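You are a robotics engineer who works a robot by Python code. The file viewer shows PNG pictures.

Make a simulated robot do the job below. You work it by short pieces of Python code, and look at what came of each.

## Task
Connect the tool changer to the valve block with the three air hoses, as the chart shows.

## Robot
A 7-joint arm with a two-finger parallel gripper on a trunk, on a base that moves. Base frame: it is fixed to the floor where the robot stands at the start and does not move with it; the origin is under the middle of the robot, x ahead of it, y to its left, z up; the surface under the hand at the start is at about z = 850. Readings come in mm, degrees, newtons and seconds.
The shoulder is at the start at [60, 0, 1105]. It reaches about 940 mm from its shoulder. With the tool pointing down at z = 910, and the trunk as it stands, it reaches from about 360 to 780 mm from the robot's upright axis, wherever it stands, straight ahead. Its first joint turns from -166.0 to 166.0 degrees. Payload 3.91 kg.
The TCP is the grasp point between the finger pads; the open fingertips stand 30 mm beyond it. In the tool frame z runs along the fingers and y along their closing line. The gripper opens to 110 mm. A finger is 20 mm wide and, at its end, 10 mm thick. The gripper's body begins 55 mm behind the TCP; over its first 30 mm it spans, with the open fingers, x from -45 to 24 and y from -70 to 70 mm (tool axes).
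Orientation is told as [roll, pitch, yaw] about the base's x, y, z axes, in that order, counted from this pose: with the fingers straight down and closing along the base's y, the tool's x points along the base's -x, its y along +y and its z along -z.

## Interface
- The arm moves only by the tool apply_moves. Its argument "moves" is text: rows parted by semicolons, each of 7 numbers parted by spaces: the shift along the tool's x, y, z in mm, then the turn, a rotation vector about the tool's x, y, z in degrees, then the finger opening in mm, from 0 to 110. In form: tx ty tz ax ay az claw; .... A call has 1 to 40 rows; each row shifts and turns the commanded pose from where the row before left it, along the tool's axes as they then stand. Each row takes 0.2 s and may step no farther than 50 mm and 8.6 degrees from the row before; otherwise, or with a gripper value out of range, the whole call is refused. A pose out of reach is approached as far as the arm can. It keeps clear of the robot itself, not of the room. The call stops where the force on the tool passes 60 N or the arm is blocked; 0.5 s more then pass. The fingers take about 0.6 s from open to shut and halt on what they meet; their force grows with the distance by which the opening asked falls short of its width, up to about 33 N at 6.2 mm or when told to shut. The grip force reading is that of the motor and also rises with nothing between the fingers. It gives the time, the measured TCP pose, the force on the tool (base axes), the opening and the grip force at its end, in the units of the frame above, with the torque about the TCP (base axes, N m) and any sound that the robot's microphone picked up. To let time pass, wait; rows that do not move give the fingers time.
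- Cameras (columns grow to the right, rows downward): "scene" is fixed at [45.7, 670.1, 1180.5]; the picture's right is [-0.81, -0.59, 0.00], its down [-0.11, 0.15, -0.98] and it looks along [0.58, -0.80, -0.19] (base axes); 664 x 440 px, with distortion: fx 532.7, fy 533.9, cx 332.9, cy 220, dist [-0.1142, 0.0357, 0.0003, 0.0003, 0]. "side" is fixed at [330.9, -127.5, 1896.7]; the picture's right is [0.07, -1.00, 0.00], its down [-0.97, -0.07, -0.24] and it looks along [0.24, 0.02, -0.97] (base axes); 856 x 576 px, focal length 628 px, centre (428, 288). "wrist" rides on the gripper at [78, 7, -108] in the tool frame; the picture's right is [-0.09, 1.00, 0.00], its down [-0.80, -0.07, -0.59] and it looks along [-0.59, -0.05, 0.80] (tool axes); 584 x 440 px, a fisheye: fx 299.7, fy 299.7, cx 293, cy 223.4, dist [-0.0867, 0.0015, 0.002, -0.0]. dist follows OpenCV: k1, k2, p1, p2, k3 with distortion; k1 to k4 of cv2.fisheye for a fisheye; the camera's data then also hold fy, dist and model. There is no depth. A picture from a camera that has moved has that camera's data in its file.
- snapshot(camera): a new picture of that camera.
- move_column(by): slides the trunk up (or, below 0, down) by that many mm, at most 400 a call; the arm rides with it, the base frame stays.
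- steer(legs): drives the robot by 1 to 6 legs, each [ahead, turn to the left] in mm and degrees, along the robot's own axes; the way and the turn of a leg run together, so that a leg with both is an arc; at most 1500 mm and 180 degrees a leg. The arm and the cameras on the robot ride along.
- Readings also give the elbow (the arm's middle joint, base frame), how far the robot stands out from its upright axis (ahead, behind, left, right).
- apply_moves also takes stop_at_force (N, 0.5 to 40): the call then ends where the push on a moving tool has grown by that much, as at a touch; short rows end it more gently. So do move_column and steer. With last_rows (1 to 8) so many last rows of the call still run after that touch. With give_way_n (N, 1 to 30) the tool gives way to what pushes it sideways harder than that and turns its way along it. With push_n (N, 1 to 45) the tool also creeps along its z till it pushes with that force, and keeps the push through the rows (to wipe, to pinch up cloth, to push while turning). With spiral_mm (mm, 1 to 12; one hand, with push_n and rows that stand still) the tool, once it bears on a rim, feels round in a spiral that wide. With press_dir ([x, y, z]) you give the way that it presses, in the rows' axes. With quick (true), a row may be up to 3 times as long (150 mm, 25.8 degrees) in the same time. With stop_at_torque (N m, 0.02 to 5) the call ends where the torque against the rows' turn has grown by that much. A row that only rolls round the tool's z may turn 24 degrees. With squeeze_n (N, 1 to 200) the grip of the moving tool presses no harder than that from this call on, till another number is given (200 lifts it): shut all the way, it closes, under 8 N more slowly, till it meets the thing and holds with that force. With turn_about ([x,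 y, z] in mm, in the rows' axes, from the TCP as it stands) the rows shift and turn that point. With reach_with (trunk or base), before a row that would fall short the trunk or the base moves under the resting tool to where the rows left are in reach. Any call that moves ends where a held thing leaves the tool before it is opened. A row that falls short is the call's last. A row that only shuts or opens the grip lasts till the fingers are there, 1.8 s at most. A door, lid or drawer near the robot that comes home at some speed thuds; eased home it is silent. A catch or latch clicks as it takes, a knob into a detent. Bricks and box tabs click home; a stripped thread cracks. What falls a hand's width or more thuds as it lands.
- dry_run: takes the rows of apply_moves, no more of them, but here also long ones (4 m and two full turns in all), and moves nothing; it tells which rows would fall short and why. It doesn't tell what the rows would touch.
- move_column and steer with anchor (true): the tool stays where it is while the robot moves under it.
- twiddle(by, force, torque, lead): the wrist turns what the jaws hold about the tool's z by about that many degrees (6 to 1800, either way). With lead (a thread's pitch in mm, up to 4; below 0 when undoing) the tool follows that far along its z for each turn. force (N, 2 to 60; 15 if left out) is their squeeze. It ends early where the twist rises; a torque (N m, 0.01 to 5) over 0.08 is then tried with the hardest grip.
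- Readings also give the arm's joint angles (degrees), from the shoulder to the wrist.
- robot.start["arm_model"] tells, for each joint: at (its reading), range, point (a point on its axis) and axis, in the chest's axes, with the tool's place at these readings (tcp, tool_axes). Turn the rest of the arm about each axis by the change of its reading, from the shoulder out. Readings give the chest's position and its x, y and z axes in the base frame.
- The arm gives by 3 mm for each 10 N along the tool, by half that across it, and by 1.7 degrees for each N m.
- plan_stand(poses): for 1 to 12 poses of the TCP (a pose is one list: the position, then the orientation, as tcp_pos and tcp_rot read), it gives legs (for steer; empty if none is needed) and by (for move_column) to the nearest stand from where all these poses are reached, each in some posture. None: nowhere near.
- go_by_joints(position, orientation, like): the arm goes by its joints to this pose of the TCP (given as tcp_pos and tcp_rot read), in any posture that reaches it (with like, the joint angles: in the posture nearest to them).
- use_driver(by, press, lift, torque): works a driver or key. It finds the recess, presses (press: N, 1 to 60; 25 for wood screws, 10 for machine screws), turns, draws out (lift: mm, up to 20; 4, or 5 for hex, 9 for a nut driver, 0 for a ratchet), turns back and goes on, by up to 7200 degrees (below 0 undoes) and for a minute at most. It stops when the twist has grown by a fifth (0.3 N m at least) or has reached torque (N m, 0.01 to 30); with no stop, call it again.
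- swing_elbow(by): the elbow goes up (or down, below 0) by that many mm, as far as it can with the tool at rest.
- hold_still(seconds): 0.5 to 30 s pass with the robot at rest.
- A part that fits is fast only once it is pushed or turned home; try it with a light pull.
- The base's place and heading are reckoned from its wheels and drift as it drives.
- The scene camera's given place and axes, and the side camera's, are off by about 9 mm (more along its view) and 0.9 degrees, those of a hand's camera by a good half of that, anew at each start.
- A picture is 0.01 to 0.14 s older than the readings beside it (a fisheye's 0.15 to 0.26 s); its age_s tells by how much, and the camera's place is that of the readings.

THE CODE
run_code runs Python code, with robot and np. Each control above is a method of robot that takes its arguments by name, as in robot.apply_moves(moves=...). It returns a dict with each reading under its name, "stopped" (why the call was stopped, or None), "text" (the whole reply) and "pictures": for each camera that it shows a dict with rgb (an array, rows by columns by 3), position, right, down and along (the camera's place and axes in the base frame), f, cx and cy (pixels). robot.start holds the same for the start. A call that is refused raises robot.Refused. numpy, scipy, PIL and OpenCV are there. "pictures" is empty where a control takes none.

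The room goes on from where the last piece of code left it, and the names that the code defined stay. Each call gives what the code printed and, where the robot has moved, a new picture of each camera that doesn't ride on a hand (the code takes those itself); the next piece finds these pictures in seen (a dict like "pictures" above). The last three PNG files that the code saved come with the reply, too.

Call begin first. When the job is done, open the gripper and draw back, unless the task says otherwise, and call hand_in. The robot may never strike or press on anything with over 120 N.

Request:
begin()

```text
The code runs in /workdir/runs/start0.
time: 0.0
tcp_pos: [398.3, 104.8, 1241.5]
tcp_rot: [0.0, 0.0, 0.0]
ft_force: [-1.8, -0.1, -1.1]
wrist_torque: [-0.02, 0.0, -0.01]
grip_width: 109.9
grip_force: 0.0
joint angles: [-8.1, -5.1, 8.4, 107.9, 0.8, 77.1, 16.3]
elbow: [59.1, 8.1, 1488.1]
trunk travel left (down, up): [-550.0, 60.0]
robot x, y, heading: [0.7, -0.3, 0.2]
stands out: [446.0, 250.0, 258.0, 258.0]
chest position: [-0.2, 1.0, 1104.8]
chest axes: [[1.0, 0.0, 0.0], [0.0, 1.0, -0.0001], [0.0, 0.0001, 1.0]]
at 0 s; pictures: scene, side
```

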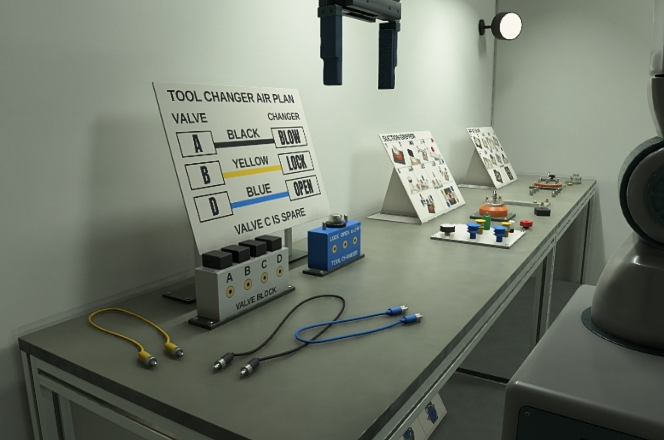

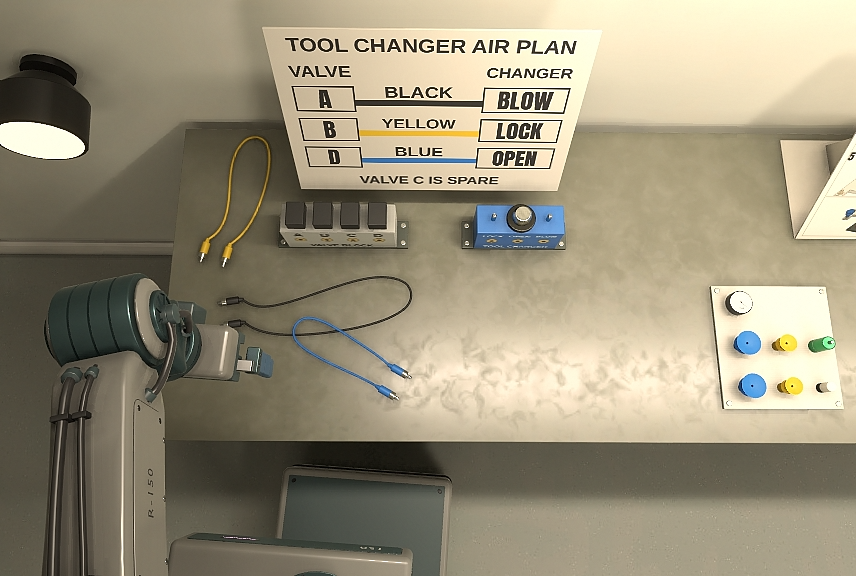

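```python
import pprint, cv2
from PIL import Image
s=robot.start
for k,v in s.items():
    if k!='pictures': print(k, v if k!='text' else '')
for c,p in s['pictures'].items():
    print(c,{k:v for k,v in p.items() if k!='rgb'})
r=robot.snapshot(camera='wrist')
print(r['text'])
p=r['pictures']['wrist']
print({k:v for k,v in p.items() if k!='rgb'})
Image.fromarray(p['rgb']).resize((1168,880),Image.LANCZOS).save('w.png')
Image.fromarray(s['pictures']['scene']['rgb'][170:400,60:440]).resize((1520,920),Image.LANCZOS).save('sc.png')
Image.fromarray(s['pictures']['side']['rgb'][120:420,170:590]).resize((1260,900),Image.LANCZOS).save('si.png')
```

```text
stopped None
text 
time 0.0
tcp_pos [398.3, 104.8, 1241.5]
tcp_rot [0.0, 0.0, 0.0]
ft_force [-1.8, -0.1, -1.1]
wrist_torque [-0.02, 0.0, -0.01]
grip_width 109.9
grip_force 0.0
joint angles [-8.1, -5.1, 8.4, 107.9, 0.8, 77.1, 16.3]
elbow [59.1, 8.1, 1488.1]
trunk travel left (down, up) [-550.0, 60.0]
robot x, y, heading [0.7, -0.3, 0.2]
stands out [446.0, 250.0, 258.0, 258.0]
chest position [-0.2, 1.0, 1104.8]
chest axes [[1.0, 0.0, 0.0], [0.0, 1.0, -0.0001], [0.0, 0.0001, 1.0]]
arm_model {'at': [-8.14, -5.07, 8.37, 107.91, 0.76, 77.11, 16.31], 'range': [[-164.0, 164.0], [-84.0, 118.0], [-147.0, 147.0], [2.0, 147.0], [-164.0, 164.0], [-115.0, 115.0], [-172.0, 172.0]], 'point': [[60.0, -0.1, -159.9], [60.0, -0.1, 0.1], [50.0, -1.6, 113.6], [62.8, 5.8, 381.9], [175.5, 39.3, 393.8], [398.2, 104.5, 340.7], [398.2, 104.5, 270.7]], 'axis': [[0.0, 0.0001, -1.0], [-0.1416, 0.9899, 0.0001], [-0.0876, -0.0126, 0.9961], [-0.2837, 0.9588, -0.0128], [0.9356, 0.2738, -0.223], [-0.2809, 0.9598, 0.0001], [0.0001, 0.0002, -1.0]], 'slides': [False, False, False, False, False, False, False], 'tcp': [398.2, 104.5, 135.7], 'tool_axes': [[-1.0, 0.0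, -0.0001], [0.0, 1.0, 0.0002], [0.0001, 0.0002, -1.0]]}
scene {'position': array([  45.7,  670.1, 1180.5]), 'right': array([-0.8099, -0.5865,  0.    ]), 'down': array([-0.1118,  0.1543, -0.9817]), 'along': array([ 0.5758, -0.7951, -0.1906]), 'f': 532.7, 'cx': 332.9, 'cy': 220.0, 'fy': 533.9, 'dist': array([-0.1142,  0.0357,  0.0003,  0.0003,  0.    ]), 'model': 'radial', 'age_s': 0.021}
wrist {'position': array([ 320.5,  110.9, 1348.8]), 'right': array([ 8.780e-02,  9.961e-01, -1.000e-04]), 'down': array([ 0.8013, -0.0706,  0.5942]), 'along': array([ 0.5919, -0.0522, -0.8044]), 'f': 299.7, 'cx': 293.0, 'cy': 223.4, 'fy': 299.7, 'dist': array([-0.0867,  0.0015,  0.002 , -0.    ]), 'model': 'fisheye', 'age_s': 0.253}
side {'position': array([ 330.9, -127.5, 1896.7]), 'right': array([ 0.071 , -0.9975,  0.    ]), 'down': array([-0.9679, -0.0689, -0.2417]), 'along': array([ 0.241 ,  0.0172, -0.9704]), 'f': 627.5, 'cx': 428.0, 'cy': 288.0, 'age_s': 0.025}
taken
{'position': array([ 320.5,  110.9, 1348.8]), 'right': array([ 8.780e-02,  9.961e-01, -1.000e-04]), 'down': array([ 0.8013, -0.0706,  0.5942]), 'along': array([ 0.5919, -0.0522, -0.8044]), 'f': 299.7, 'cx': 293.0, 'cy': 223.4, 'fy': 299.7, 'dist': array([-0.0867,  0.0015,  0.002 , -0.    ]), 'model': 'fisheye', 'age_s': 0.253}
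at 0 s; pictures: w.png, sc.png, si.png
```

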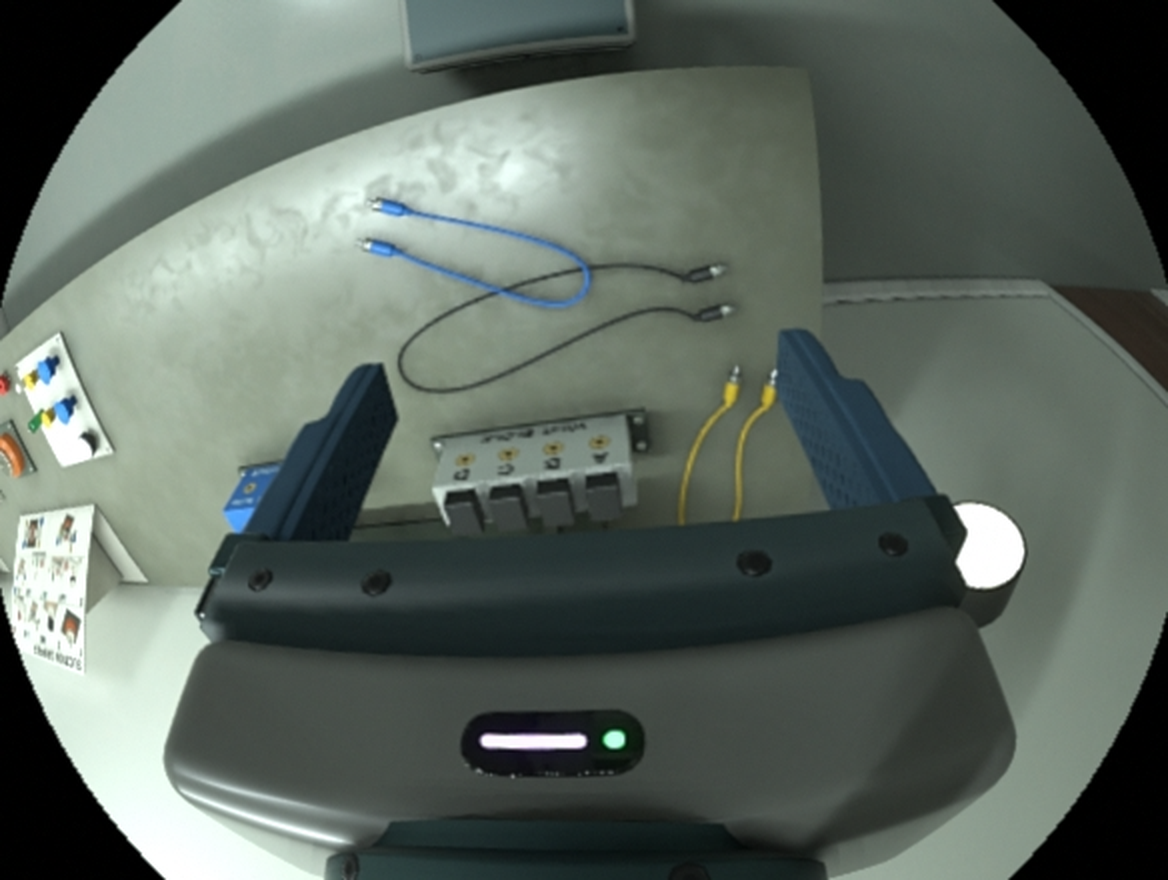

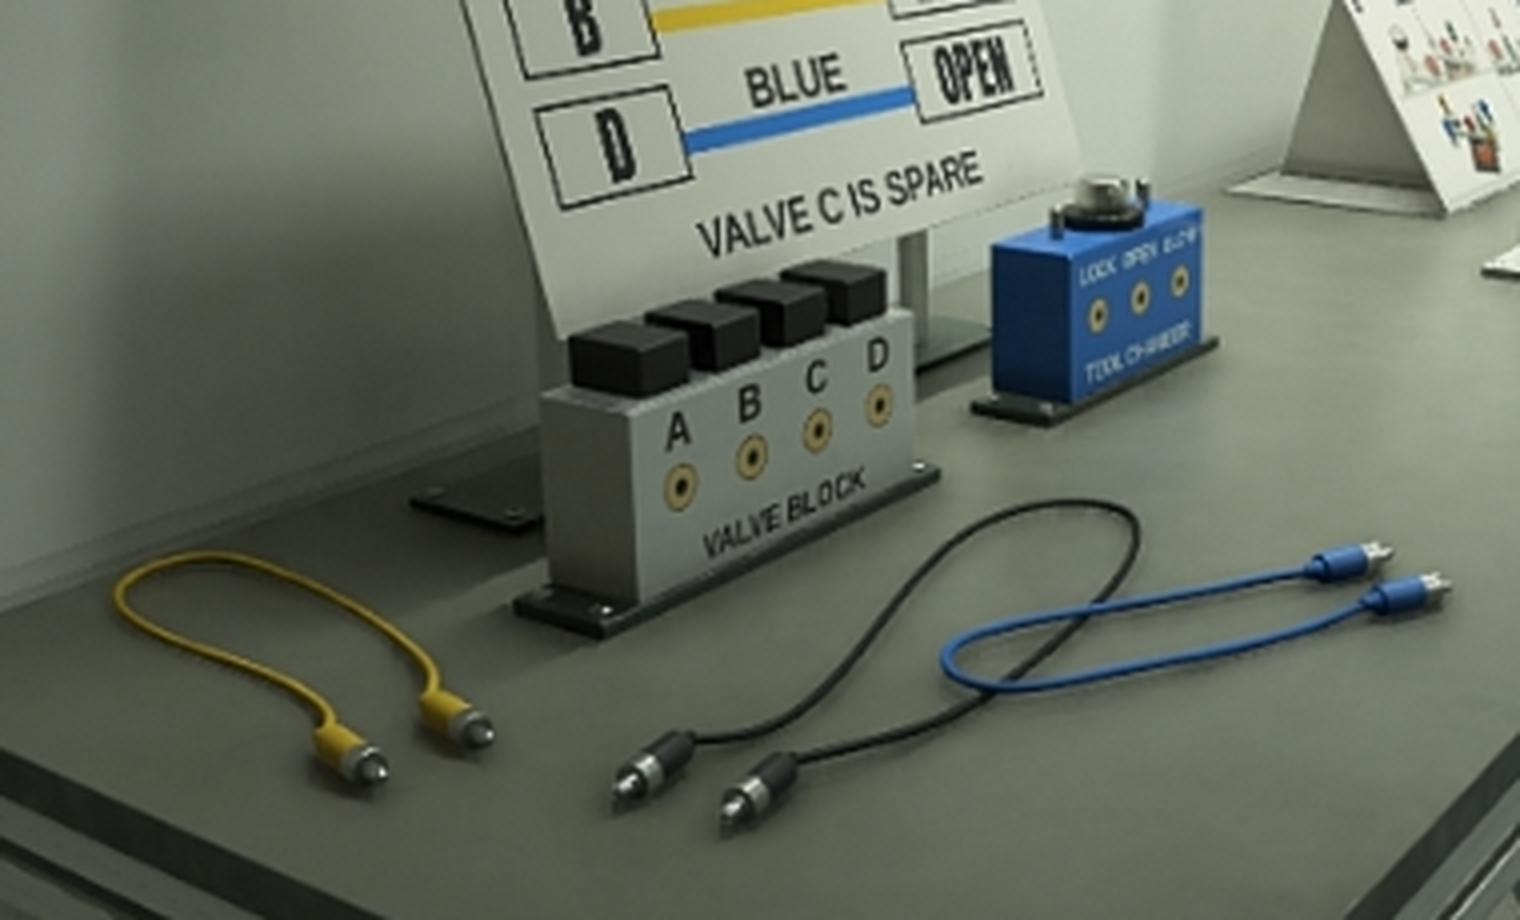

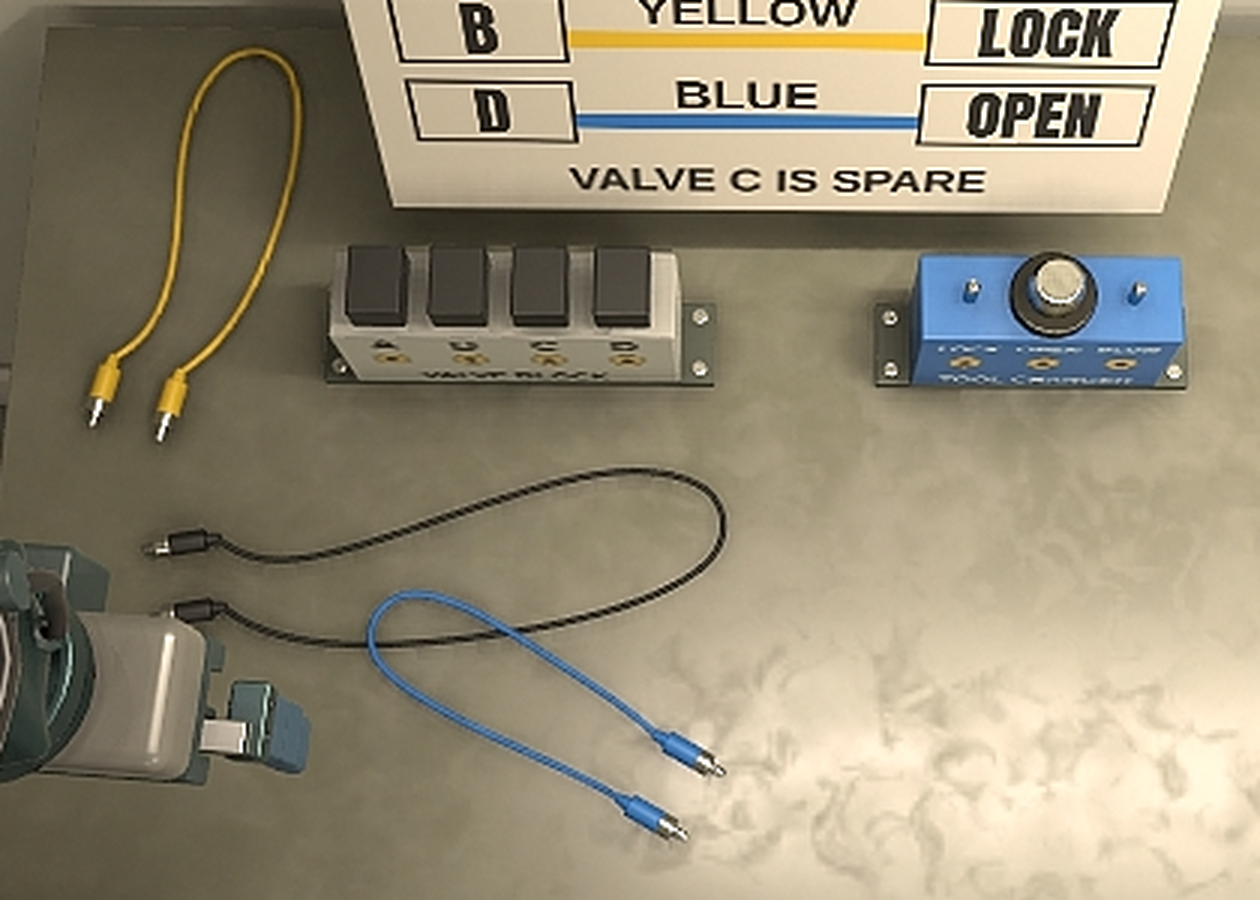

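```python
from scipy.spatial.transform import Rotation as Rot
from scipy.optimize import least_squares
import time
np.set_printoptions(precision=2,suppress=True,linewidth=160)
def camR(p): return np.array([p['right'],p['down'],p['along']],float).T
def Kof(p): return np.array([[p['f'],0,p['cx']],[0,p.get('fy',p['f']),p['cy']],[0,0,1.]])
def rayc(p,uv):
    uv=np.array(uv,float).reshape(-1,1,2)
    m=p.get('model')
    if m=='fisheye': n=cv2.fisheye.undistortPoints(uv,Kof(p),np.array(p['dist'],float))
    elif m=='radial': n=cv2.undistortPoints(uv,Kof(p),np.array(p['dist'],float))
    else: n=cv2.undistortPoints(uv,Kof(p),None)
    d=np.append(n[0,0],1); return d/np.linalg.norm(d)
def ray(p,uv):
    d=camR(p)@rayc(p,uv); return np.array(p['position'],float),d/np.linalg.norm(d)
def projc(p,Xc):
    Xc=np.atleast_2d(Xc).astype(float)
    m=p.get('model')
    if m=='fisheye':
        r=np.hypot(Xc[:,0],Xc[:,1]); th=np.arctan2(r,Xc[:,2]); k=p['dist']
        td=th*(1+k[0]*th**2+k[1]*th**4+k[2]*th**6+k[3]*th**8)
        s=td/np.maximum(r,1e-9)
        return np.c_[p['cx']+p['f']*Xc[:,0]*s,p['cy']+p['fy']*Xc[:,1]*s]
    d=np.array(p['dist'],float) if m=='radial' else np.zeros(5)
    return cv2.projectPoints(Xc,np.zeros(3),np.zeros(3),Kof(p),d)[0][:,0]
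def proj(p,X):
    X=np.atleast_2d(X).astype(float)
    return projc(p,(X-p['position'])@camR(p))
def tri(obs):
    A=np.zeros((3,3));b=np.zeros(3)
    for p,uv in obs:
        o,d=ray(p,uv); M=np.eye(3)-np.outer(d,d); A+=M;b+=M@o
    X=np.linalg.solve(A,b)
    return X,[float(np.round(np.linalg.norm(proj(p,X)[0]-uv),1)) for p,uv in obs]
def onz(p,uv,z):
    o,d=ray(p,uv); return o+d*(z-o[2])/d[2]
S0=s['pictures']['scene'];T0=s['pictures']['side'];W0=p
sc=lambda u,v:(60+(u+.5)/4-.5,170+(v+.5)/4-.5)
si=lambda u,v:(170+(u+.5)/3-.5,120+(v+.5)/3-.5)
wi=lambda u,v:((u+.5)/2-.5,(v+.5)/2-.5)
pts={'A':((680,487),(391,358),(599,442)),'B':((752,457),(469,359),(553,448)),'C':((818,430),(548,360),(508,454)),'D':((879,405),(627,360),(465,460)),
'LOCK':((1098,316),(965,363),(250,488)),'OPEN':((1141,298),(1042,364),None),'BLOW':((1180,281),(1120,364),None),
'y1tip':((382,773),(93,424),None),'y2tip':((487,738),(161,438),(736,367)),'k1tip':((617,800),(143,549),(734,311)),'k2tip':((726,826),None,(725,269)),
'b1tip':((1391,552),(724,772),(358,243)),'b2tip':((1448,587),(686,837),(369,204))}
for k,(a,b,c) in pts.items():
    obs=[(S0,sc(*a))]+([(T0,si(*b))] if b else [])+([(W0,wi(*c))] if c else [])
    print(k,*tri(obs))
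```

```text
A [648.59 104.16 904.32] [6.0, 2.9, 6.2]
B [650.55  61.08 905.8 ] [5.8, 2.7, 6.0]
C [652.96  17.91 906.7 ] [5.8, 2.4, 5.8]
D [655.79 -25.11 907.45] [5.5, 2.1, 5.4]
LOCK [ 657.06 -225.63  928.69] [16.1, 11.5, 20.9]
OPEN [ 671.41 -247.85  910.9 ] [2.9, 3.7]
BLOW [ 674.39 -290.48  911.79] [2.9, 3.8]
y1tip [610.31 286.24 862.43] [2.6, 2.0]
y2tip [605.47 240.54 857.65] [6.3, 3.0, 5.7]
k1tip [542.73 239.   855.27] [5.3, 5.1, 6.4]
k2tip [508.29 223.72 848.35] [5.5, 4.0]
b1tip [437.31 -94.5  867.09] [3.5, 1.9, 3.4]
b2tip [402.26 -77.04 865.23] [3.5, 2.6, 3.5]
at 0 s; pictures: none, as the robot has not moved
```

```python
for k,(a,b) in {'chTL':((153,83),(262,27)),'chTR':((298,89),(602,29)),'chBL':((199,255),(301,189)),'chBR':((331,217),(558,190)),'tabcorner':((19,338),(186,129)),
 'solA':(sc(640,357),si(347,314)),'knob':(sc(1102,184),si(1059,281))}.items():
    print(k,*tri([(S0,a),(T0,b)]))
print('lamp',tri([(T0,(43,140)),(W0,wi(970,548))]))
print('front edge',onz(T0,(200,441),850),onz(T0,(800,441),850),'left edge',onz(T0,(172,270),850))
R0=np.diag([-1.,1,-1])
def Rof(rpy): return Rot.from_euler('xyz',rpy,degrees=True).as_matrix()@R0
def rpyof(R): return Rot.from_matrix(R@R0).as_euler('xyz',degrees=True)
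ST={'r':s,'claw':110}
def upd(r):
    if 'tcp_pos' in r: ST['r']=r
    return r
def pose():
    r=ST['r']; return np.array(r['tcp_pos'],float),Rof(r['tcp_rot'])
def show(r=None):
    r=r or ST['r']
    print('t',r['time'],'pos',r['tcp_pos'],'rot',r['tcp_rot'],'F',r['ft_force'],'T',r['wrist_torque'],'w',r['grip_width'],r['grip_force'],'J',r['joint angles'],'STOP' if r['stopped'] else '',r['stopped'] or '')
def rows_between(p0,Ra,p1,Rb,step=30,ang=6,claw=None):
    claw=ST['claw'] if claw is None else claw
    rv=Rot.from_matrix(Ra.T@Rb).as_rotvec()
    n=int(max(1,np.ceil(np.linalg.norm(p1-p0)/step),np.ceil(np.degrees(np.linalg.norm(rv))/ang)))
    rows=[];R=Ra
    for i in range(n):
        d=R.T@((p1-p0)/n)
        rows.append(list(d)+list(np.degrees(rv/n))+[claw])
        R=R@Rot.from_rotvec(rv/n).as_matrix()
    return rows
def fmt(rows): return '; '.join(' '.join('%.3f'%x for x in r) for r in rows)
def run(rows,**kw):
    for i in range(0,len(rows),40):
        r=upd(robot.apply_moves(moves=fmt(rows[i:i+40]),**kw))
        if r['stopped']: print('STOPPED',r['stopped']); break
    return r
def goto(p,rpy=None,R=None,step=30,ang=6,claw=None,**kw):
    if claw is not None: ST['claw']=claw
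    p0,Ra=pose()
    Rb=R if R is not None else (Ra if rpy is None else Rof(rpy))
    r=run(rows_between(p0,Ra,np.array(p,float),Rb,step,ang),**kw)
    p2,R2=pose()
    e=np.linalg.norm(p2-p); ea=np.degrees(Rot.from_matrix(R2.T@Rb).magnitude())
    if e>3 or ea>1.5: print('off by',round(e,1),round(ea,1), r['text'][:600])
    return r
SH=[]
def snap(name=None,scale=2):
    upd(robot.hold_still(seconds=0.5))
    q=robot.snapshot(camera='wrist')['pictures']['wrist']
    q=dict(q); q['tp'],q['tR']=pose(); q['w']=ST['r']['grip_width']; SH.append(q)
    if name: Image.fromarray(q['rgb']).resize((584*scale,440*scale),Image.LANCZOS).save(name)
    return q
r=goto([480,40,1080],[0,0,0]); print(r['text']); print(r.keys())
q=snap('w1.png'); show()
print({k:v for k,v in q.items() if k!='rgb'})
```

```text
chTL [ 812.28  114.3  1234.63] [4.3, 6.2]
chTR [ 836.16 -297.5  1240.7 ] [3.5, 6.7]
chBL [719.2  109.25 954.36] [3.6, 3.7]
chBR [ 749.19 -305.15  952.26] [3.0, 4.2]
tabcorner [860.39 357.33 853.52] [2.7, 2.3]
solA [653.97 123.87 962.  ] [3.0, 3.0]
knob [ 697.35 -247.67  970.01] [2.8, 3.7]
lamp (array([753.04, 500.22, 994.91]), [6.2, 3.4])
front edge [309.75 241.46 850.  ] [ 378.79 -728.42  850.  ] left edge [591.41 335.44 850.  ]
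time: 1.9
tcp_pos: [479.9, 39.1, 1078.1]
tcp_rot: [0.0, 0.1, 0.0]
ft_force: [-0.5, -0.6, -0.2]
wrist_torque: [0.02, -0.02, -0.01]
grip_width: 109.9
grip_force: 0.0
joint angles: [-2.5, 13.0, 3.3, 114.7, -0.9, 52.4, 6.2]
elbow: [185.2, 7.2, 1468.2]
joints allow a turn about the tool's z of: [170.0, -240.0]
trunk travel left (down, up): [-550.0, 60.0]
robot x, y, heading: [0.7, -0.3, 0.2]
stands out: [529.0, 250.0, 258.0, 258.0]
chest position: [-0.5, 1.0, 1104.9]
chest axes: [[1.0, 0.0, 0.0003], [0.0, 1.0, -0.0001], [-0.0003, 0.0001, 1.0]]
dict_keys(['stopped', 'text', 'time', 'tcp_pos', 'tcp_rot', 'ft_force', 'wrist_torque', 'grip_width', 'grip_force', 'joint angles', 'elbow', "joints allow a turn about the tool's z of", 'trunk travel left (down, up)', 'robot x, y, heading', 'stands out', 'chest position', 'chest axes', 'pictures'])
t 2.4 pos [479.6, 38.8, 1078.4] rot [0.0, 0.0, 0.0] F [0.2, 0.3, -0.1] T [-0.03, -0.03, 0.01] w 109.9 0.1 J [-2.5, 12.8, 3.3, 114.8, -0.9, 52.4, 6.3]  
{'position': array([ 401.9,   45. , 1186.7]), 'right': array([ 0.09,  1.  , -0.  ]), 'down': array([ 0.8 , -0.07,  0.59]), 'along': array([ 0.59, -0.05, -0.8 ]), 'f': 299.7, 'cx': 293.0, 'cy': 223.4, 'fy': 299.7, 'dist': array([-0.09,  0.  ,  0.  , -0.  ]), 'model': 'fisheye', 'age_s': 0.254, 'tp': array([ 479.6,   38.8, 1078.4]), 'tR': array([[-1.,  0.,  0.],
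       [ 0.,  1.,  0.],
       [ 0.,  0., -1.]]), 'w': 109.9}
at 2 s; pictures: scene, side, w1.png
```

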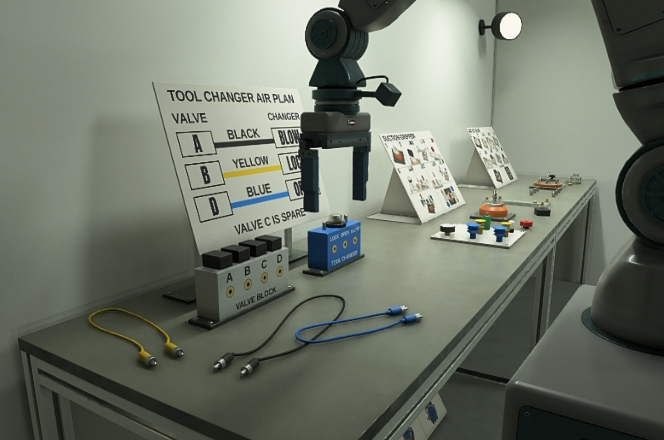

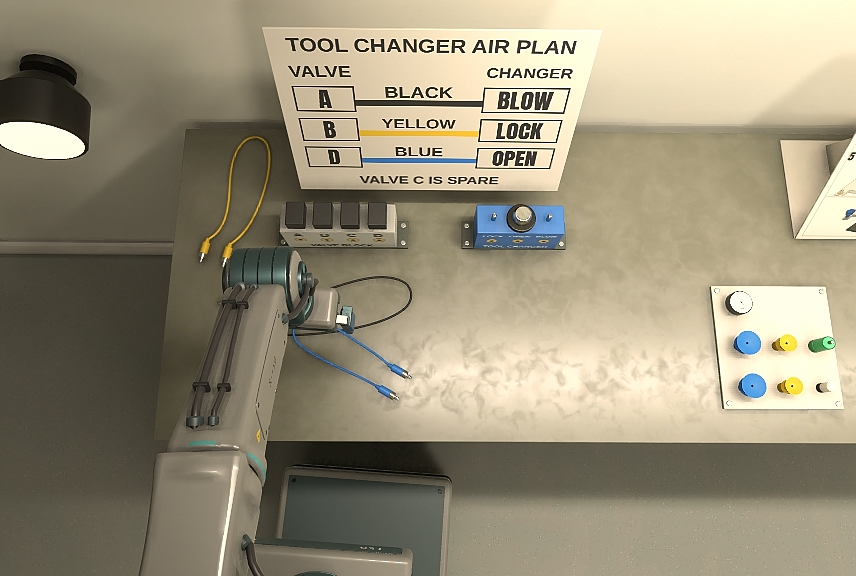

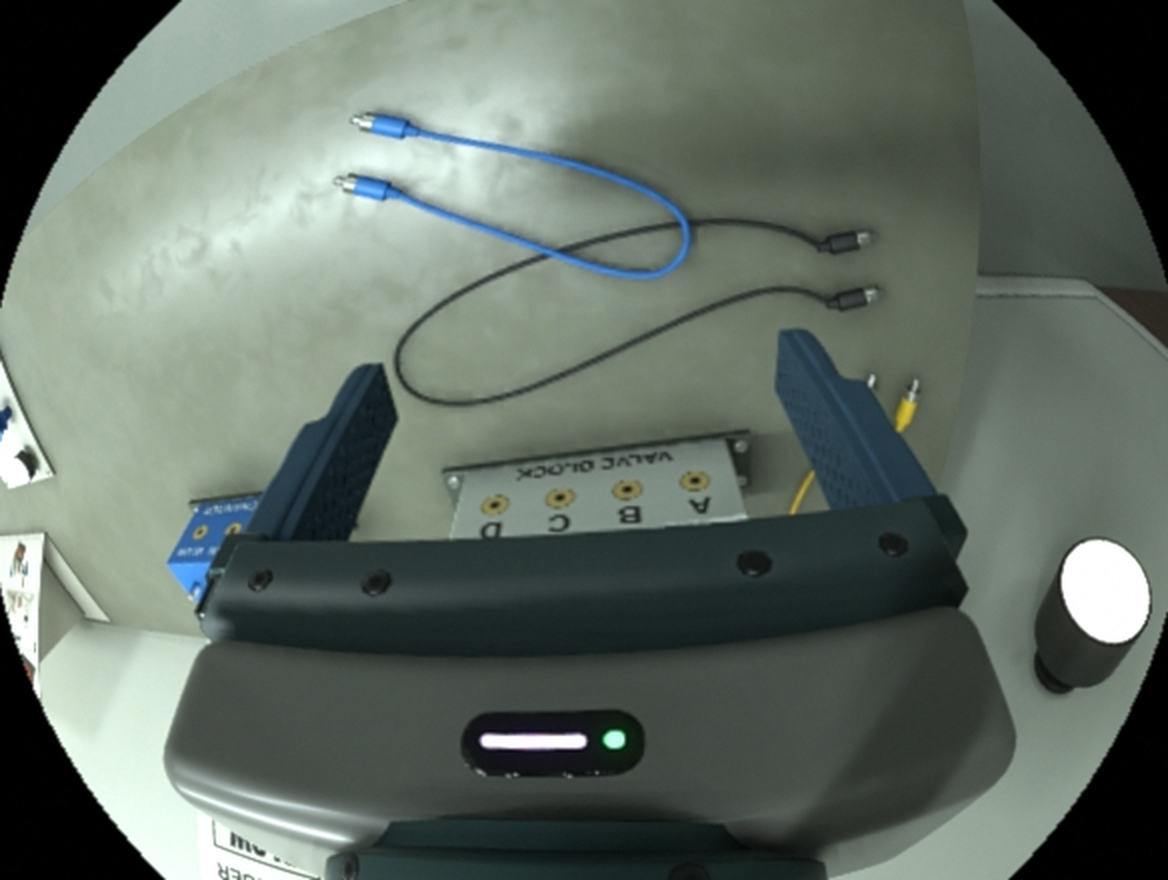

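```python
CAL=[SH[0]]
for P,rpy in [([540,40,1000],[0,-10,0]),([570,40,960],[0,-15,0]),([550,120,970],[0,-10,-25]),([550,-40,970],[0,-10,30]),([530,-120,1010],[0,-15,0]),([560,-170,970],[0,-10,-30]),([585,-250,960],[0,-15,0]),([560,-320,980],[0,-5,30])]:
    r=goto(P,rpy); CAL.append(snap()); show()
def mont(qs,name,cols=3,rows_crop=(0,300)):
    ims=[q['rgb'][rows_crop[0]:rows_crop[1]] for q in qs]
    while len(ims)%cols: ims.append(np.zeros_like(ims[0]))
    Image.fromarray(np.vstack([np.hstack(ims[i:i+cols]) for i in range(0,len(ims),cols)])).save(name)
mont(CAL,'m.png')
```

```text
t 4.1 pos [540.8, 39.0, 1000.4] rot [0.1, -9.9, -0.1] F [0.0, 0.3, -0.7] T [-0.02, -0.01, 0.02] w 109.9 0.1 J [-3.4, 23.5, 2.1, 114.9, -3.3, 31.8, 7.9]  
t 5.6 pos [568.4, 42.4, 959.4] rot [0.0, -15.4, 0.0] F [-0.3, 0.0, 0.1] T [0.01, -0.03, 0.0] w 109.9 0.1 J [-4.6, 29.4, 0.7, 114.2, -4.7, 21.2, 9.3]  
t 7.6 pos [550.1, 119.2, 970.0] rot [-0.3, -9.8, -24.7] F [0.2, -0.5, 0.8] T [0.01, 0.01, -0.03] w 109.9 0.2 J [-25.4, 30.6, -11.4, 109.5, -1.4, 33.1, 41.7]  
t 10.5 pos [551.0, -38.9, 970.7] rot [0.1, -10.2, 29.7] F [-0.6, -0.2, -0.2] T [0.01, 0.03, -0.04] w 109.9 0.0 J [19.5, 29.3, 15.1, 112.7, -2.5, 30.6, -34.4]  
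t 12.6 pos [530.6, -120.7, 1011.0] rot [-0.2, -15.1, 0.0] F [-0.2, 0.2, 1.0] T [0.01, 0.0, -0.01] w 109.9 0.1 J [21.6, 21.5, 6.6, 117.0, 3.3, 27.2, -18.6]  
t 14.7 pos [559.8, -170.7, 967.5] rot [0.1, -9.8, -29.8] F [0.8, 0.2, -0.1] T [0.01, -0.01, 0.02] w 109.9 0.1 J [12.5, 32.1, -7.2, 106.5, 3.5, 32.0, 8.7]  
t 16.9 pos [584.7, -250.1, 961.2] rot [0.1, -15.1, -0.1] F [-0.4, 0.2, -0.3] T [0.0, 0.0, 0.0] w 109.9 0.0 J [34.9, 37.9, 9.4, 98.1, 2.6, 31.1, -30.1]  
t 19.1 pos [561.4, -320.6, 981.3] rot [-0.2, -4.7, 30.1] F [0.3, 0.0, 0.0] T [0.0, -0.03, 0.03] w 109.9 0.0 J [43.4, 42.5, 14.4, 84.7, -7.1, 51.7, -58.7]
at 19 s; pictures: scene, side, m.png
```

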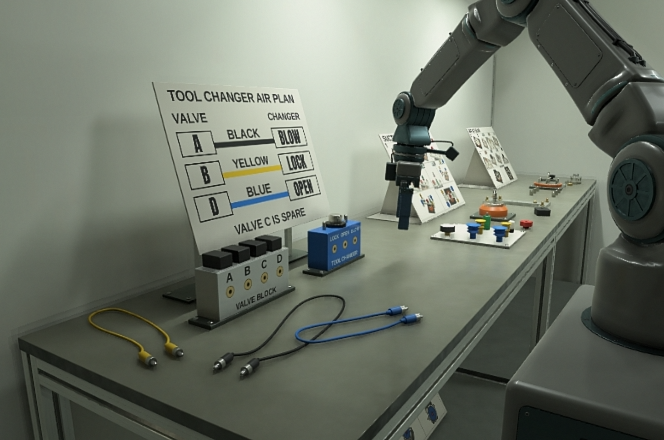

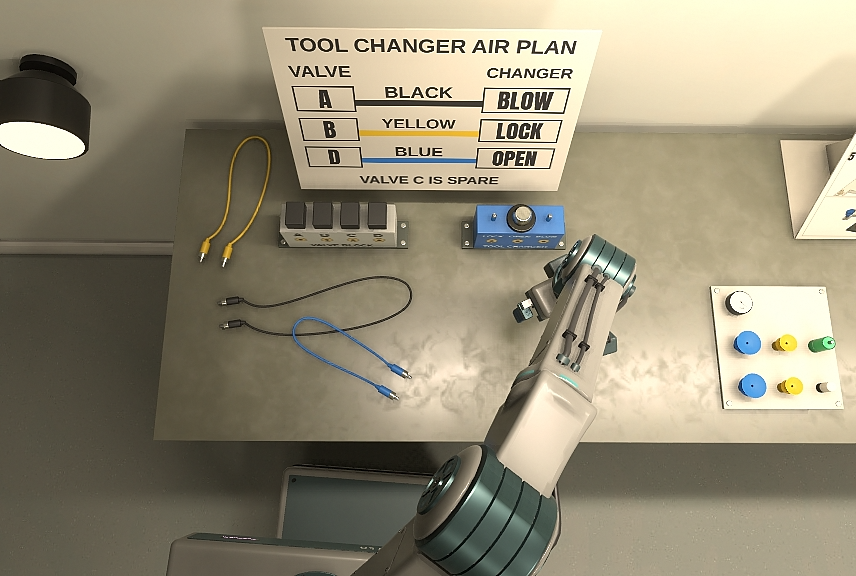

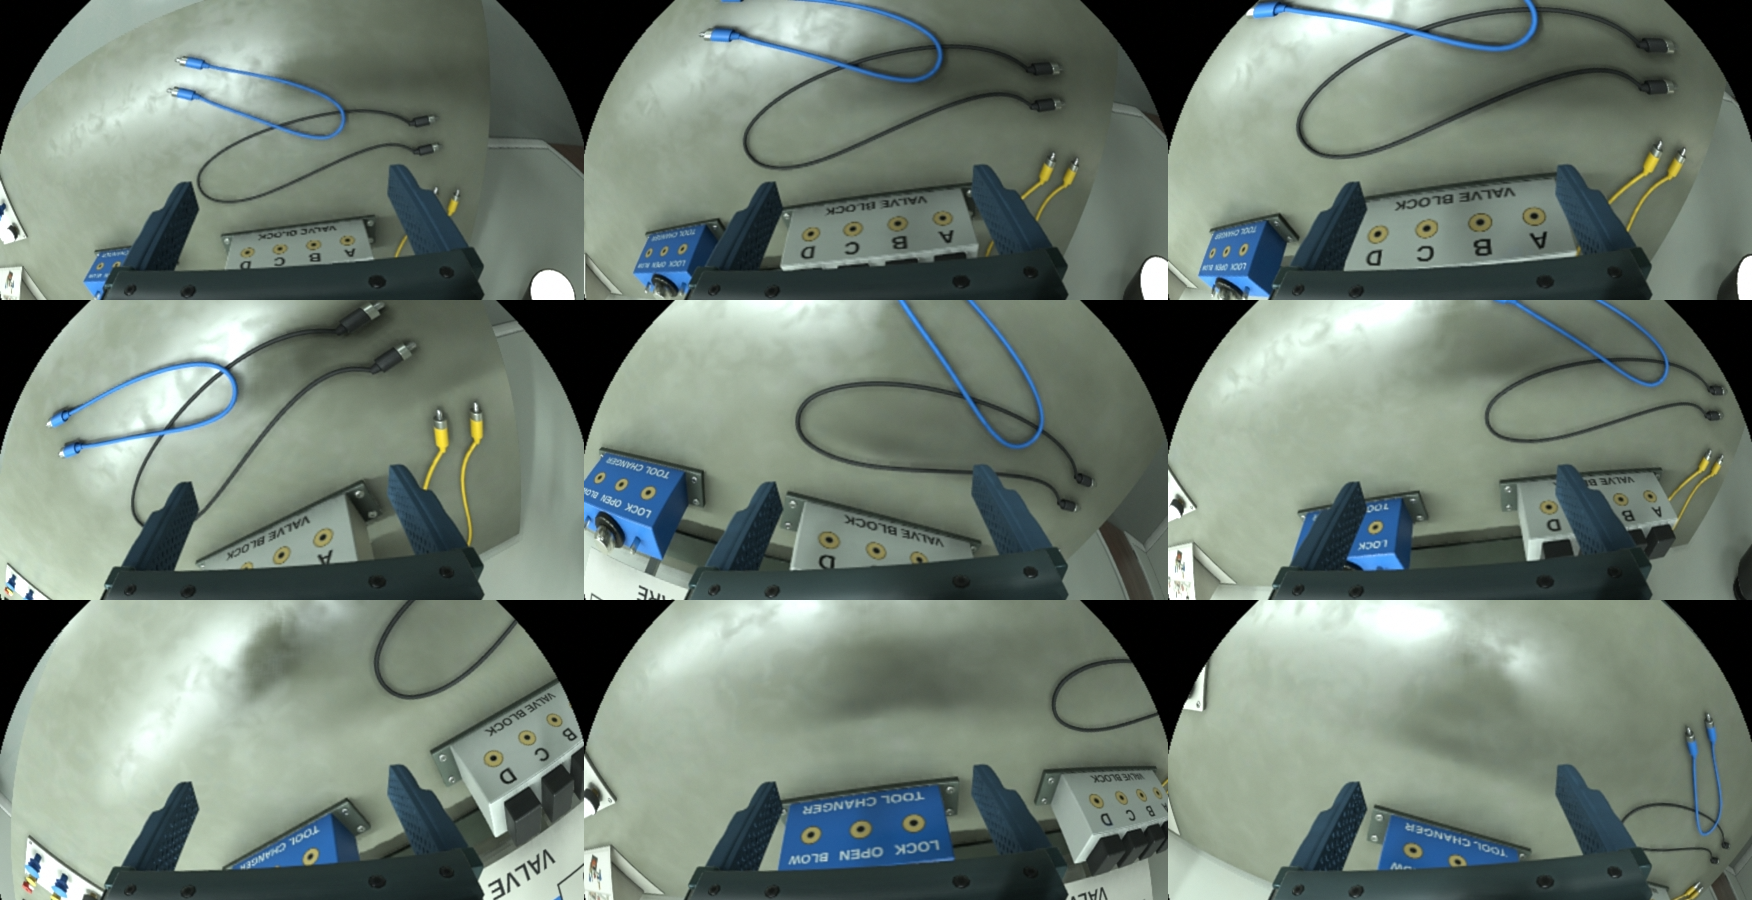

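```python
from scipy import ndimage as ndi
PORT0={'A':[648.6,104,905],'B':[650.5,61,905],'C':[653,18,906],'D':[655.8,-25,907],'LOCK':[668.4,-205,909],'OPEN':[671.4,-247.8,910],'BLOW':[674.4,-290.5,911]}
def rings(rgb,th=18,amin=12):
    up=4
    im=cv2.resize(rgb,None,fx=up,fy=up,interpolation=cv2.INTER_CUBIC).astype(float)
    sc_=ndi.gaussian_filter(im[...,0]-im[...,2],2)
    m=(sc_>th+12)&(im[...,0]>im[...,1]-3)
    m=ndi.binary_closing(m,iterations=3); m=ndi.binary_fill_holes(m)
    lab,n=ndi.label(m); out=[]
    for i,sl in enumerate(ndi.find_objects(lab)):
        mm=(lab[sl]==i+1)
        if mm.sum()<amin*up*up or mm.sum()>1500*up*up: continue
        ys,xs=np.nonzero(mm); P=np.c_[xs+sl[1].start,ys+sl[0].start].astype(np.int32)
        h=cv2.convexHull(P); M=cv2.moments(h)
        if M['m00']==0: continue
        out.append(((M['m10']/M['m00']+.5)/up-.5,(M['m01']/M['m00']+.5)/up-.5,M['m00']/up/up,mm.sum()/M['m00']))
    return np.array(out)
W0d=dict(W0); W0d['tp']=np.array(s['tcp_pos']); W0d['tR']=Rof(s['tcp_rot'])
OBS=[]
for i,q in enumerate([W0d]+CAL):
    rg=rings(q['rgb'])
    for k,X in PORT0.items():
        uv=proj(q,X)[0]
        if len(rg)==0: continue
        d=np.linalg.norm(rg[:,:2]-uv,axis=1); j=d.argmin()
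        if d[j]<11: OBS.append((i,k,rg[j,:2],q)); print(i,k,rg[j],rg[j,:2]-uv)
for q in [W0d]+CAL[:3]:
    print(q['tR'].T@(q['position']-q['tp']),Rot.from_matrix(q['tR'].T@camR(q)).as_rotvec(degrees=True))
```

```text
0 A [299.08 220.94  21.16   1.07] [-5.86 -2.29]
0 B [275.98 223.97  21.91   1.06] [-5.85 -1.72]
0 C [253.58 226.93  20.66   1.03] [-5.6  -1.75]
0 D [232.03 229.67  18.47   1.08] [-5.25 -2.03]
1 A [347.03 240.12  83.19   1.03] [-9.94 -3.85]
1 B [313.25 244.47  84.34   1.03] [-10.02  -3.25]
1 C [279.54 248.69  82.56   1.02] [-9.74 -3.39]
1 D [247.16 252.25  75.66   1.02] [-8.88 -3.98]
2 LOCK [ 98.26 248.76  24.72   0.95] [-5.67 -5.65]
2 OPEN [ 79.86 250.98  13.06   1.  ] [-4.25 -5.79]
3 LOCK [ 75.27 249.1   32.75   1.03] [-5.42 -7.3 ]
3 OPEN [ 58.06 251.26  17.94   1.02] [-3.99 -7.25]
4 B [281.14 255.05 184.47   1.01] [-10.47  -1.47]
4 C [247.13 265.49  42.56   0.98] [-6.4  -6.93]
6 A [481.72 196.15  84.75   1.03] [-10.14  -4.16]
8 A [573.03 192.84  30.69   0.84] [-7.4  -5.06]
8 B [573.03 192.84  30.69   0.84] [ 6.96 -6.75]
9 B [485.37 303.41  17.03   1.03] [-5.67 -4.54]
9 C [485.37 303.41  17.03   1.03] [ 7.54 -2.9 ]
[  77.8    6.1 -107.3] [-27.59 -30.13  91.49]
[  77.7    6.2 -108.3] [-27.6  -30.17  91.5 ]
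[  78.3     6.22 -107.45] [-27.49 -30.15  91.34]
[  76.84    5.   -108.91] [-27.45 -30.08  91.49]
at 19 s; pictures: none, as the robot has not moved
```

```python
VIEWS=[W0d]+CAL
RG=[rings(q['rgb']) for q in VIEWS]
names=list(PORT0)
def corr(q,x):
    q2=dict(q); R=camR(q)
    U,_,Vt=np.linalg.svd(R); R=U@Vt
    q2['position']=np.array(q['position'])+R@x[3:6]
    R=R@Rot.from_rotvec(np.radians(x[:3])).as_matrix()
    q2['right'],q2['down'],q2['along']=R.T
    return q2
def fit(OBS,x0):
    def res(x):
        P=x[6:].reshape(-1,3); out=[]
        for i,k,uv,q in OBS: out+=list(proj(corr(q,x),P[names.index(k)])[0]-uv)
        out+=list(x[:3]/1.5*.3)+list(x[3:6]/6*.3)+list(((P-np.array(list(PORT0.values())))/30*.3).ravel())
        return np.array(out)
    return least_squares(res,x0,loss='soft_l1',f_scale=0.7)
x=np.r_[np.zeros(6),np.array(list(PORT0.values())).ravel()]
OBS=[o for o in OBS if o[0]<=3 or (o[0],o[1]) in [(4,'B'),(6,'A')]]
for it,thr in enumerate([9,6,3]):
    f=fit(OBS,x); x=f.x
    OBS=[]
    for i,q in enumerate(VIEWS):
        rg=RG[i]
        for k,X in zip(names,x[6:].reshape(-1,3)):
            uv=proj(corr(q,x),X)[0]
            d=np.linalg.norm(rg[:,:2]-uv,axis=1); j=d.argmin()
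            if d[j]<thr and rg[j,3]>0.93: OBS.append((i,k,rg[j,:2],q))
    print(len(OBS),x[:6])
f=fit(OBS,x); x=f.x
for (i,k,uv,q),e in zip(OBS,f.fun.reshape(-1)[:2*len(OBS)].reshape(-1,2)): print(i,k,uv,e)
print(x[:6]); print(x[6:].reshape(-1,3))
print(np.sqrt(np.diag(np.linalg.inv(f.jac.T@f.jac)))*0.3)
```

```text
40 [ 0.25 -0.1  -0.64 -6.53  2.45 -0.81]
40 [ 0.33  0.02  0.02 -0.01  5.31 -7.51]
39 [ 0.33  0.02  0.02 -0.01  5.31 -7.51]
0 A [299.08 220.94] [-0.06  0.52]
0 B [275.98 223.97] [-0.    0.44]
0 C [253.58 226.93] [-0.07  0.26]
0 D [232.03 229.67] [-0.11  0.33]
1 A [347.03 240.12] [0.56 0.01]
1 B [313.25 244.47] [ 0.53 -0.02]
1 C [279.54 248.69] [ 0.5  -0.34]
1 D [247.16 252.25] [ 0.35 -0.16]
2 A [358.37 217.97] [0.05 0.16]
2 B [313.22 223.38] [0.08 0.07]
2 C [268.58 228.75] [-0.21 -0.21]
2 D [226.47 233.79] [-0.3  -0.24]
2 LOCK [ 98.26 248.76] [-0.59 -0.2 ]
2 OPEN [ 79.86 250.98] [-0.32 -0.24]
3 A [365.69 215.99] [-0.24  0.55]
3 B [311.89 222.22] [-0.32  0.4 ]
3 C [258.42 228.43] [-0.22 -0.03]
3 D [209.47 234.01] [-0.07  0.  ]
3 LOCK [ 75.27 249.1 ] [0.07 0.16]
3 OPEN [ 58.06 251.26] [ 0.37 -0.  ]
4 A [322.71 237.3 ] [-0.29 -1.44]
4 B [281.14 255.05] [-0.19 -1.37]
5 C [291.69 250.44] [0.33 0.44]
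5 D [244.72 239.79] [0.07 0.35]
5 LOCK [ 63.88 192.46] [-0.32 -0.  ]
5 OPEN [ 37.05 184.29] [-0.13  0.12]
6 A [481.72 196.15] [ 0.02 -0.17]
6 B [452.28 199.09] [ 0.04 -0.15]
6 D [380.4  206.94] [ 0.08 -0.5 ]
6 LOCK [207.1  226.96] [ 0.2  -0.33]
7 B [553.94 119.79] [-0.    0.46]
7 C [526.78 137.48] [-0.11  0.21]
7 D [493.07 158.23] [0.09 0.2 ]
7 LOCK [310.16 256.72] [0.83 0.12]
8 C [537.05 197.56] [-0.23 -0.1 ]
8 D [511.97 200.63] [-0.18  0.01]
8 LOCK [329.29 222.89] [-0.2  -0.09]
8 OPEN [276.36 229.07] [0.03 0.  ]
9 B [485.37 303.41] [ 0.3  -0.33]
[ 0.35  0.03  0.03 -0.18  5.24 -7.6 ]
[[ 647.22   93.47  903.09]
 [ 650.33   49.68  902.9 ]
 [ 653.24    5.84  902.67]
 [ 656.28  -37.93  902.72]
 [ 669.36 -226.95  902.93]
 [ 672.77 -270.59  902.79]
 [ 674.4  -290.5   911.  ]]
[ 0.06  0.05  0.03  0.38  1.16  0.84  0.43  0.37  1.36  0.36  0.36  1.29  0.4   0.34  1.31  0.38  0.33  1.3   0.52  0.37  1.33  0.63  0.43  1.34 30.   30.
 30.  ]
at 19 s; pictures: none, as the robot has not moved
```

```python
for P,rpy in [([590,-270,950],[0,-35,4]),([580,-130,980],[0,-30,4]),([600,30,940],[0,-35,4]),([590,20,1020],[0,10,4]),([590,-90,1020],[0,0,60]),([600,-130,1030],[0,0,-20]),([600,-130,1030],[0,0,-75]),([520,-90,1000],[0,0,-100])]:
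    r=goto(P,rpy); CAL.append(snap()); show()
    if r['stopped']: break
r=goto([445,-85,930],[0,0,-116]); q=snap('w1.png'); show()
mont(CAL[9:],'m.png')
```

```text
t 21.4 pos [589.8, -269.9, 948.7] rot [0.2, -34.8, 3.6] F [-0.3, -0.6, 0.3] T [0.0, 0.02, -0.02] w 109.9 0.1 J [57.6, 42.5, 31.4, 106.5, 13.9, 8.9, -55.4]  
t 23.3 pos [579.6, -129.2, 980.3] rot [0.4, -30.2, 4.0] F [0.1, -0.9, 0.4] T [0.01, 0.04, -0.01] w 109.9 0.1 J [35.0, 28.9, 20.2, 118.0, 18.3, 7.0, -41.2]  
t 25.4 pos [599.7, 29.1, 939.2] rot [-0.3, -35.1, 4.3] F [0.4, 0.7, 0.9] T [0.03, 0.02, -0.03] w 109.9 0.1 J [6.4, 32.9, 11.3, 121.7, 27.5, -10.4, -31.7]  
t 27.9 pos [590.4, 19.8, 1019.4] rot [-0.1, 10.1, 3.8] F [-0.8, 0.2, -0.3] T [-0.02, 0.0, 0.0] w 109.9 0.0 J [-21.6, 39.5, -28.7, 88.1, 17.9, 67.6, -15.3]  
t 30.8 pos [589.4, -89.2, 1021.6] rot [0.1, 0.2, 60.1] F [0.9, -0.4, -0.8] T [-0.03, 0.0, -0.02] w 109.9 0.1 J [-2.6, 33.2, -16.7, 94.6, 11.1, 54.0, -78.3]  
t 34.4 pos [599.0, -129.0, 1029.0] rot [0.0, -0.2, -19.8] F [-0.3, -0.4, 0.2] T [0.0, -0.01, -0.01] w 109.9 0.1 J [-10.1, 38.3, -34.9, 90.2, 24.4, 59.0, -11.7]  
t 37.4 pos [601.4, -130.3, 1029.4] rot [-0.2, -0.1, -75.1] F [0.3, 0.6, 0.2] T [0.0, 0.02, 0.0] w 109.9 0.1 J [-17.8, 43.1, -48.3, 89.7, 34.6, 63.1, 36.3]  
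t 39.4 pos [519.2, -89.8, 999.8] rot [0.2, 0.3, -100.1] F [0.1, 0.1, -0.8] T [0.01, -0.03, -0.01] w 109.9 0.1 J [-30.7, 37.6, -55.7, 110.7, 39.7, 52.9, 55.2]  
t 41.2 pos [444.2, -85.5, 930.1] rot [0.2, -0.1, -115.8] F [-0.2, -0.2, -0.2] T [0.01, -0.02, -0.01] w 109.9 0.0 J [-30.8, 38.0, -52.6, 127.0, 50.5, 39.3, 57.7]
at 41 s; pictures: scene, side, w1.png, m.png
```

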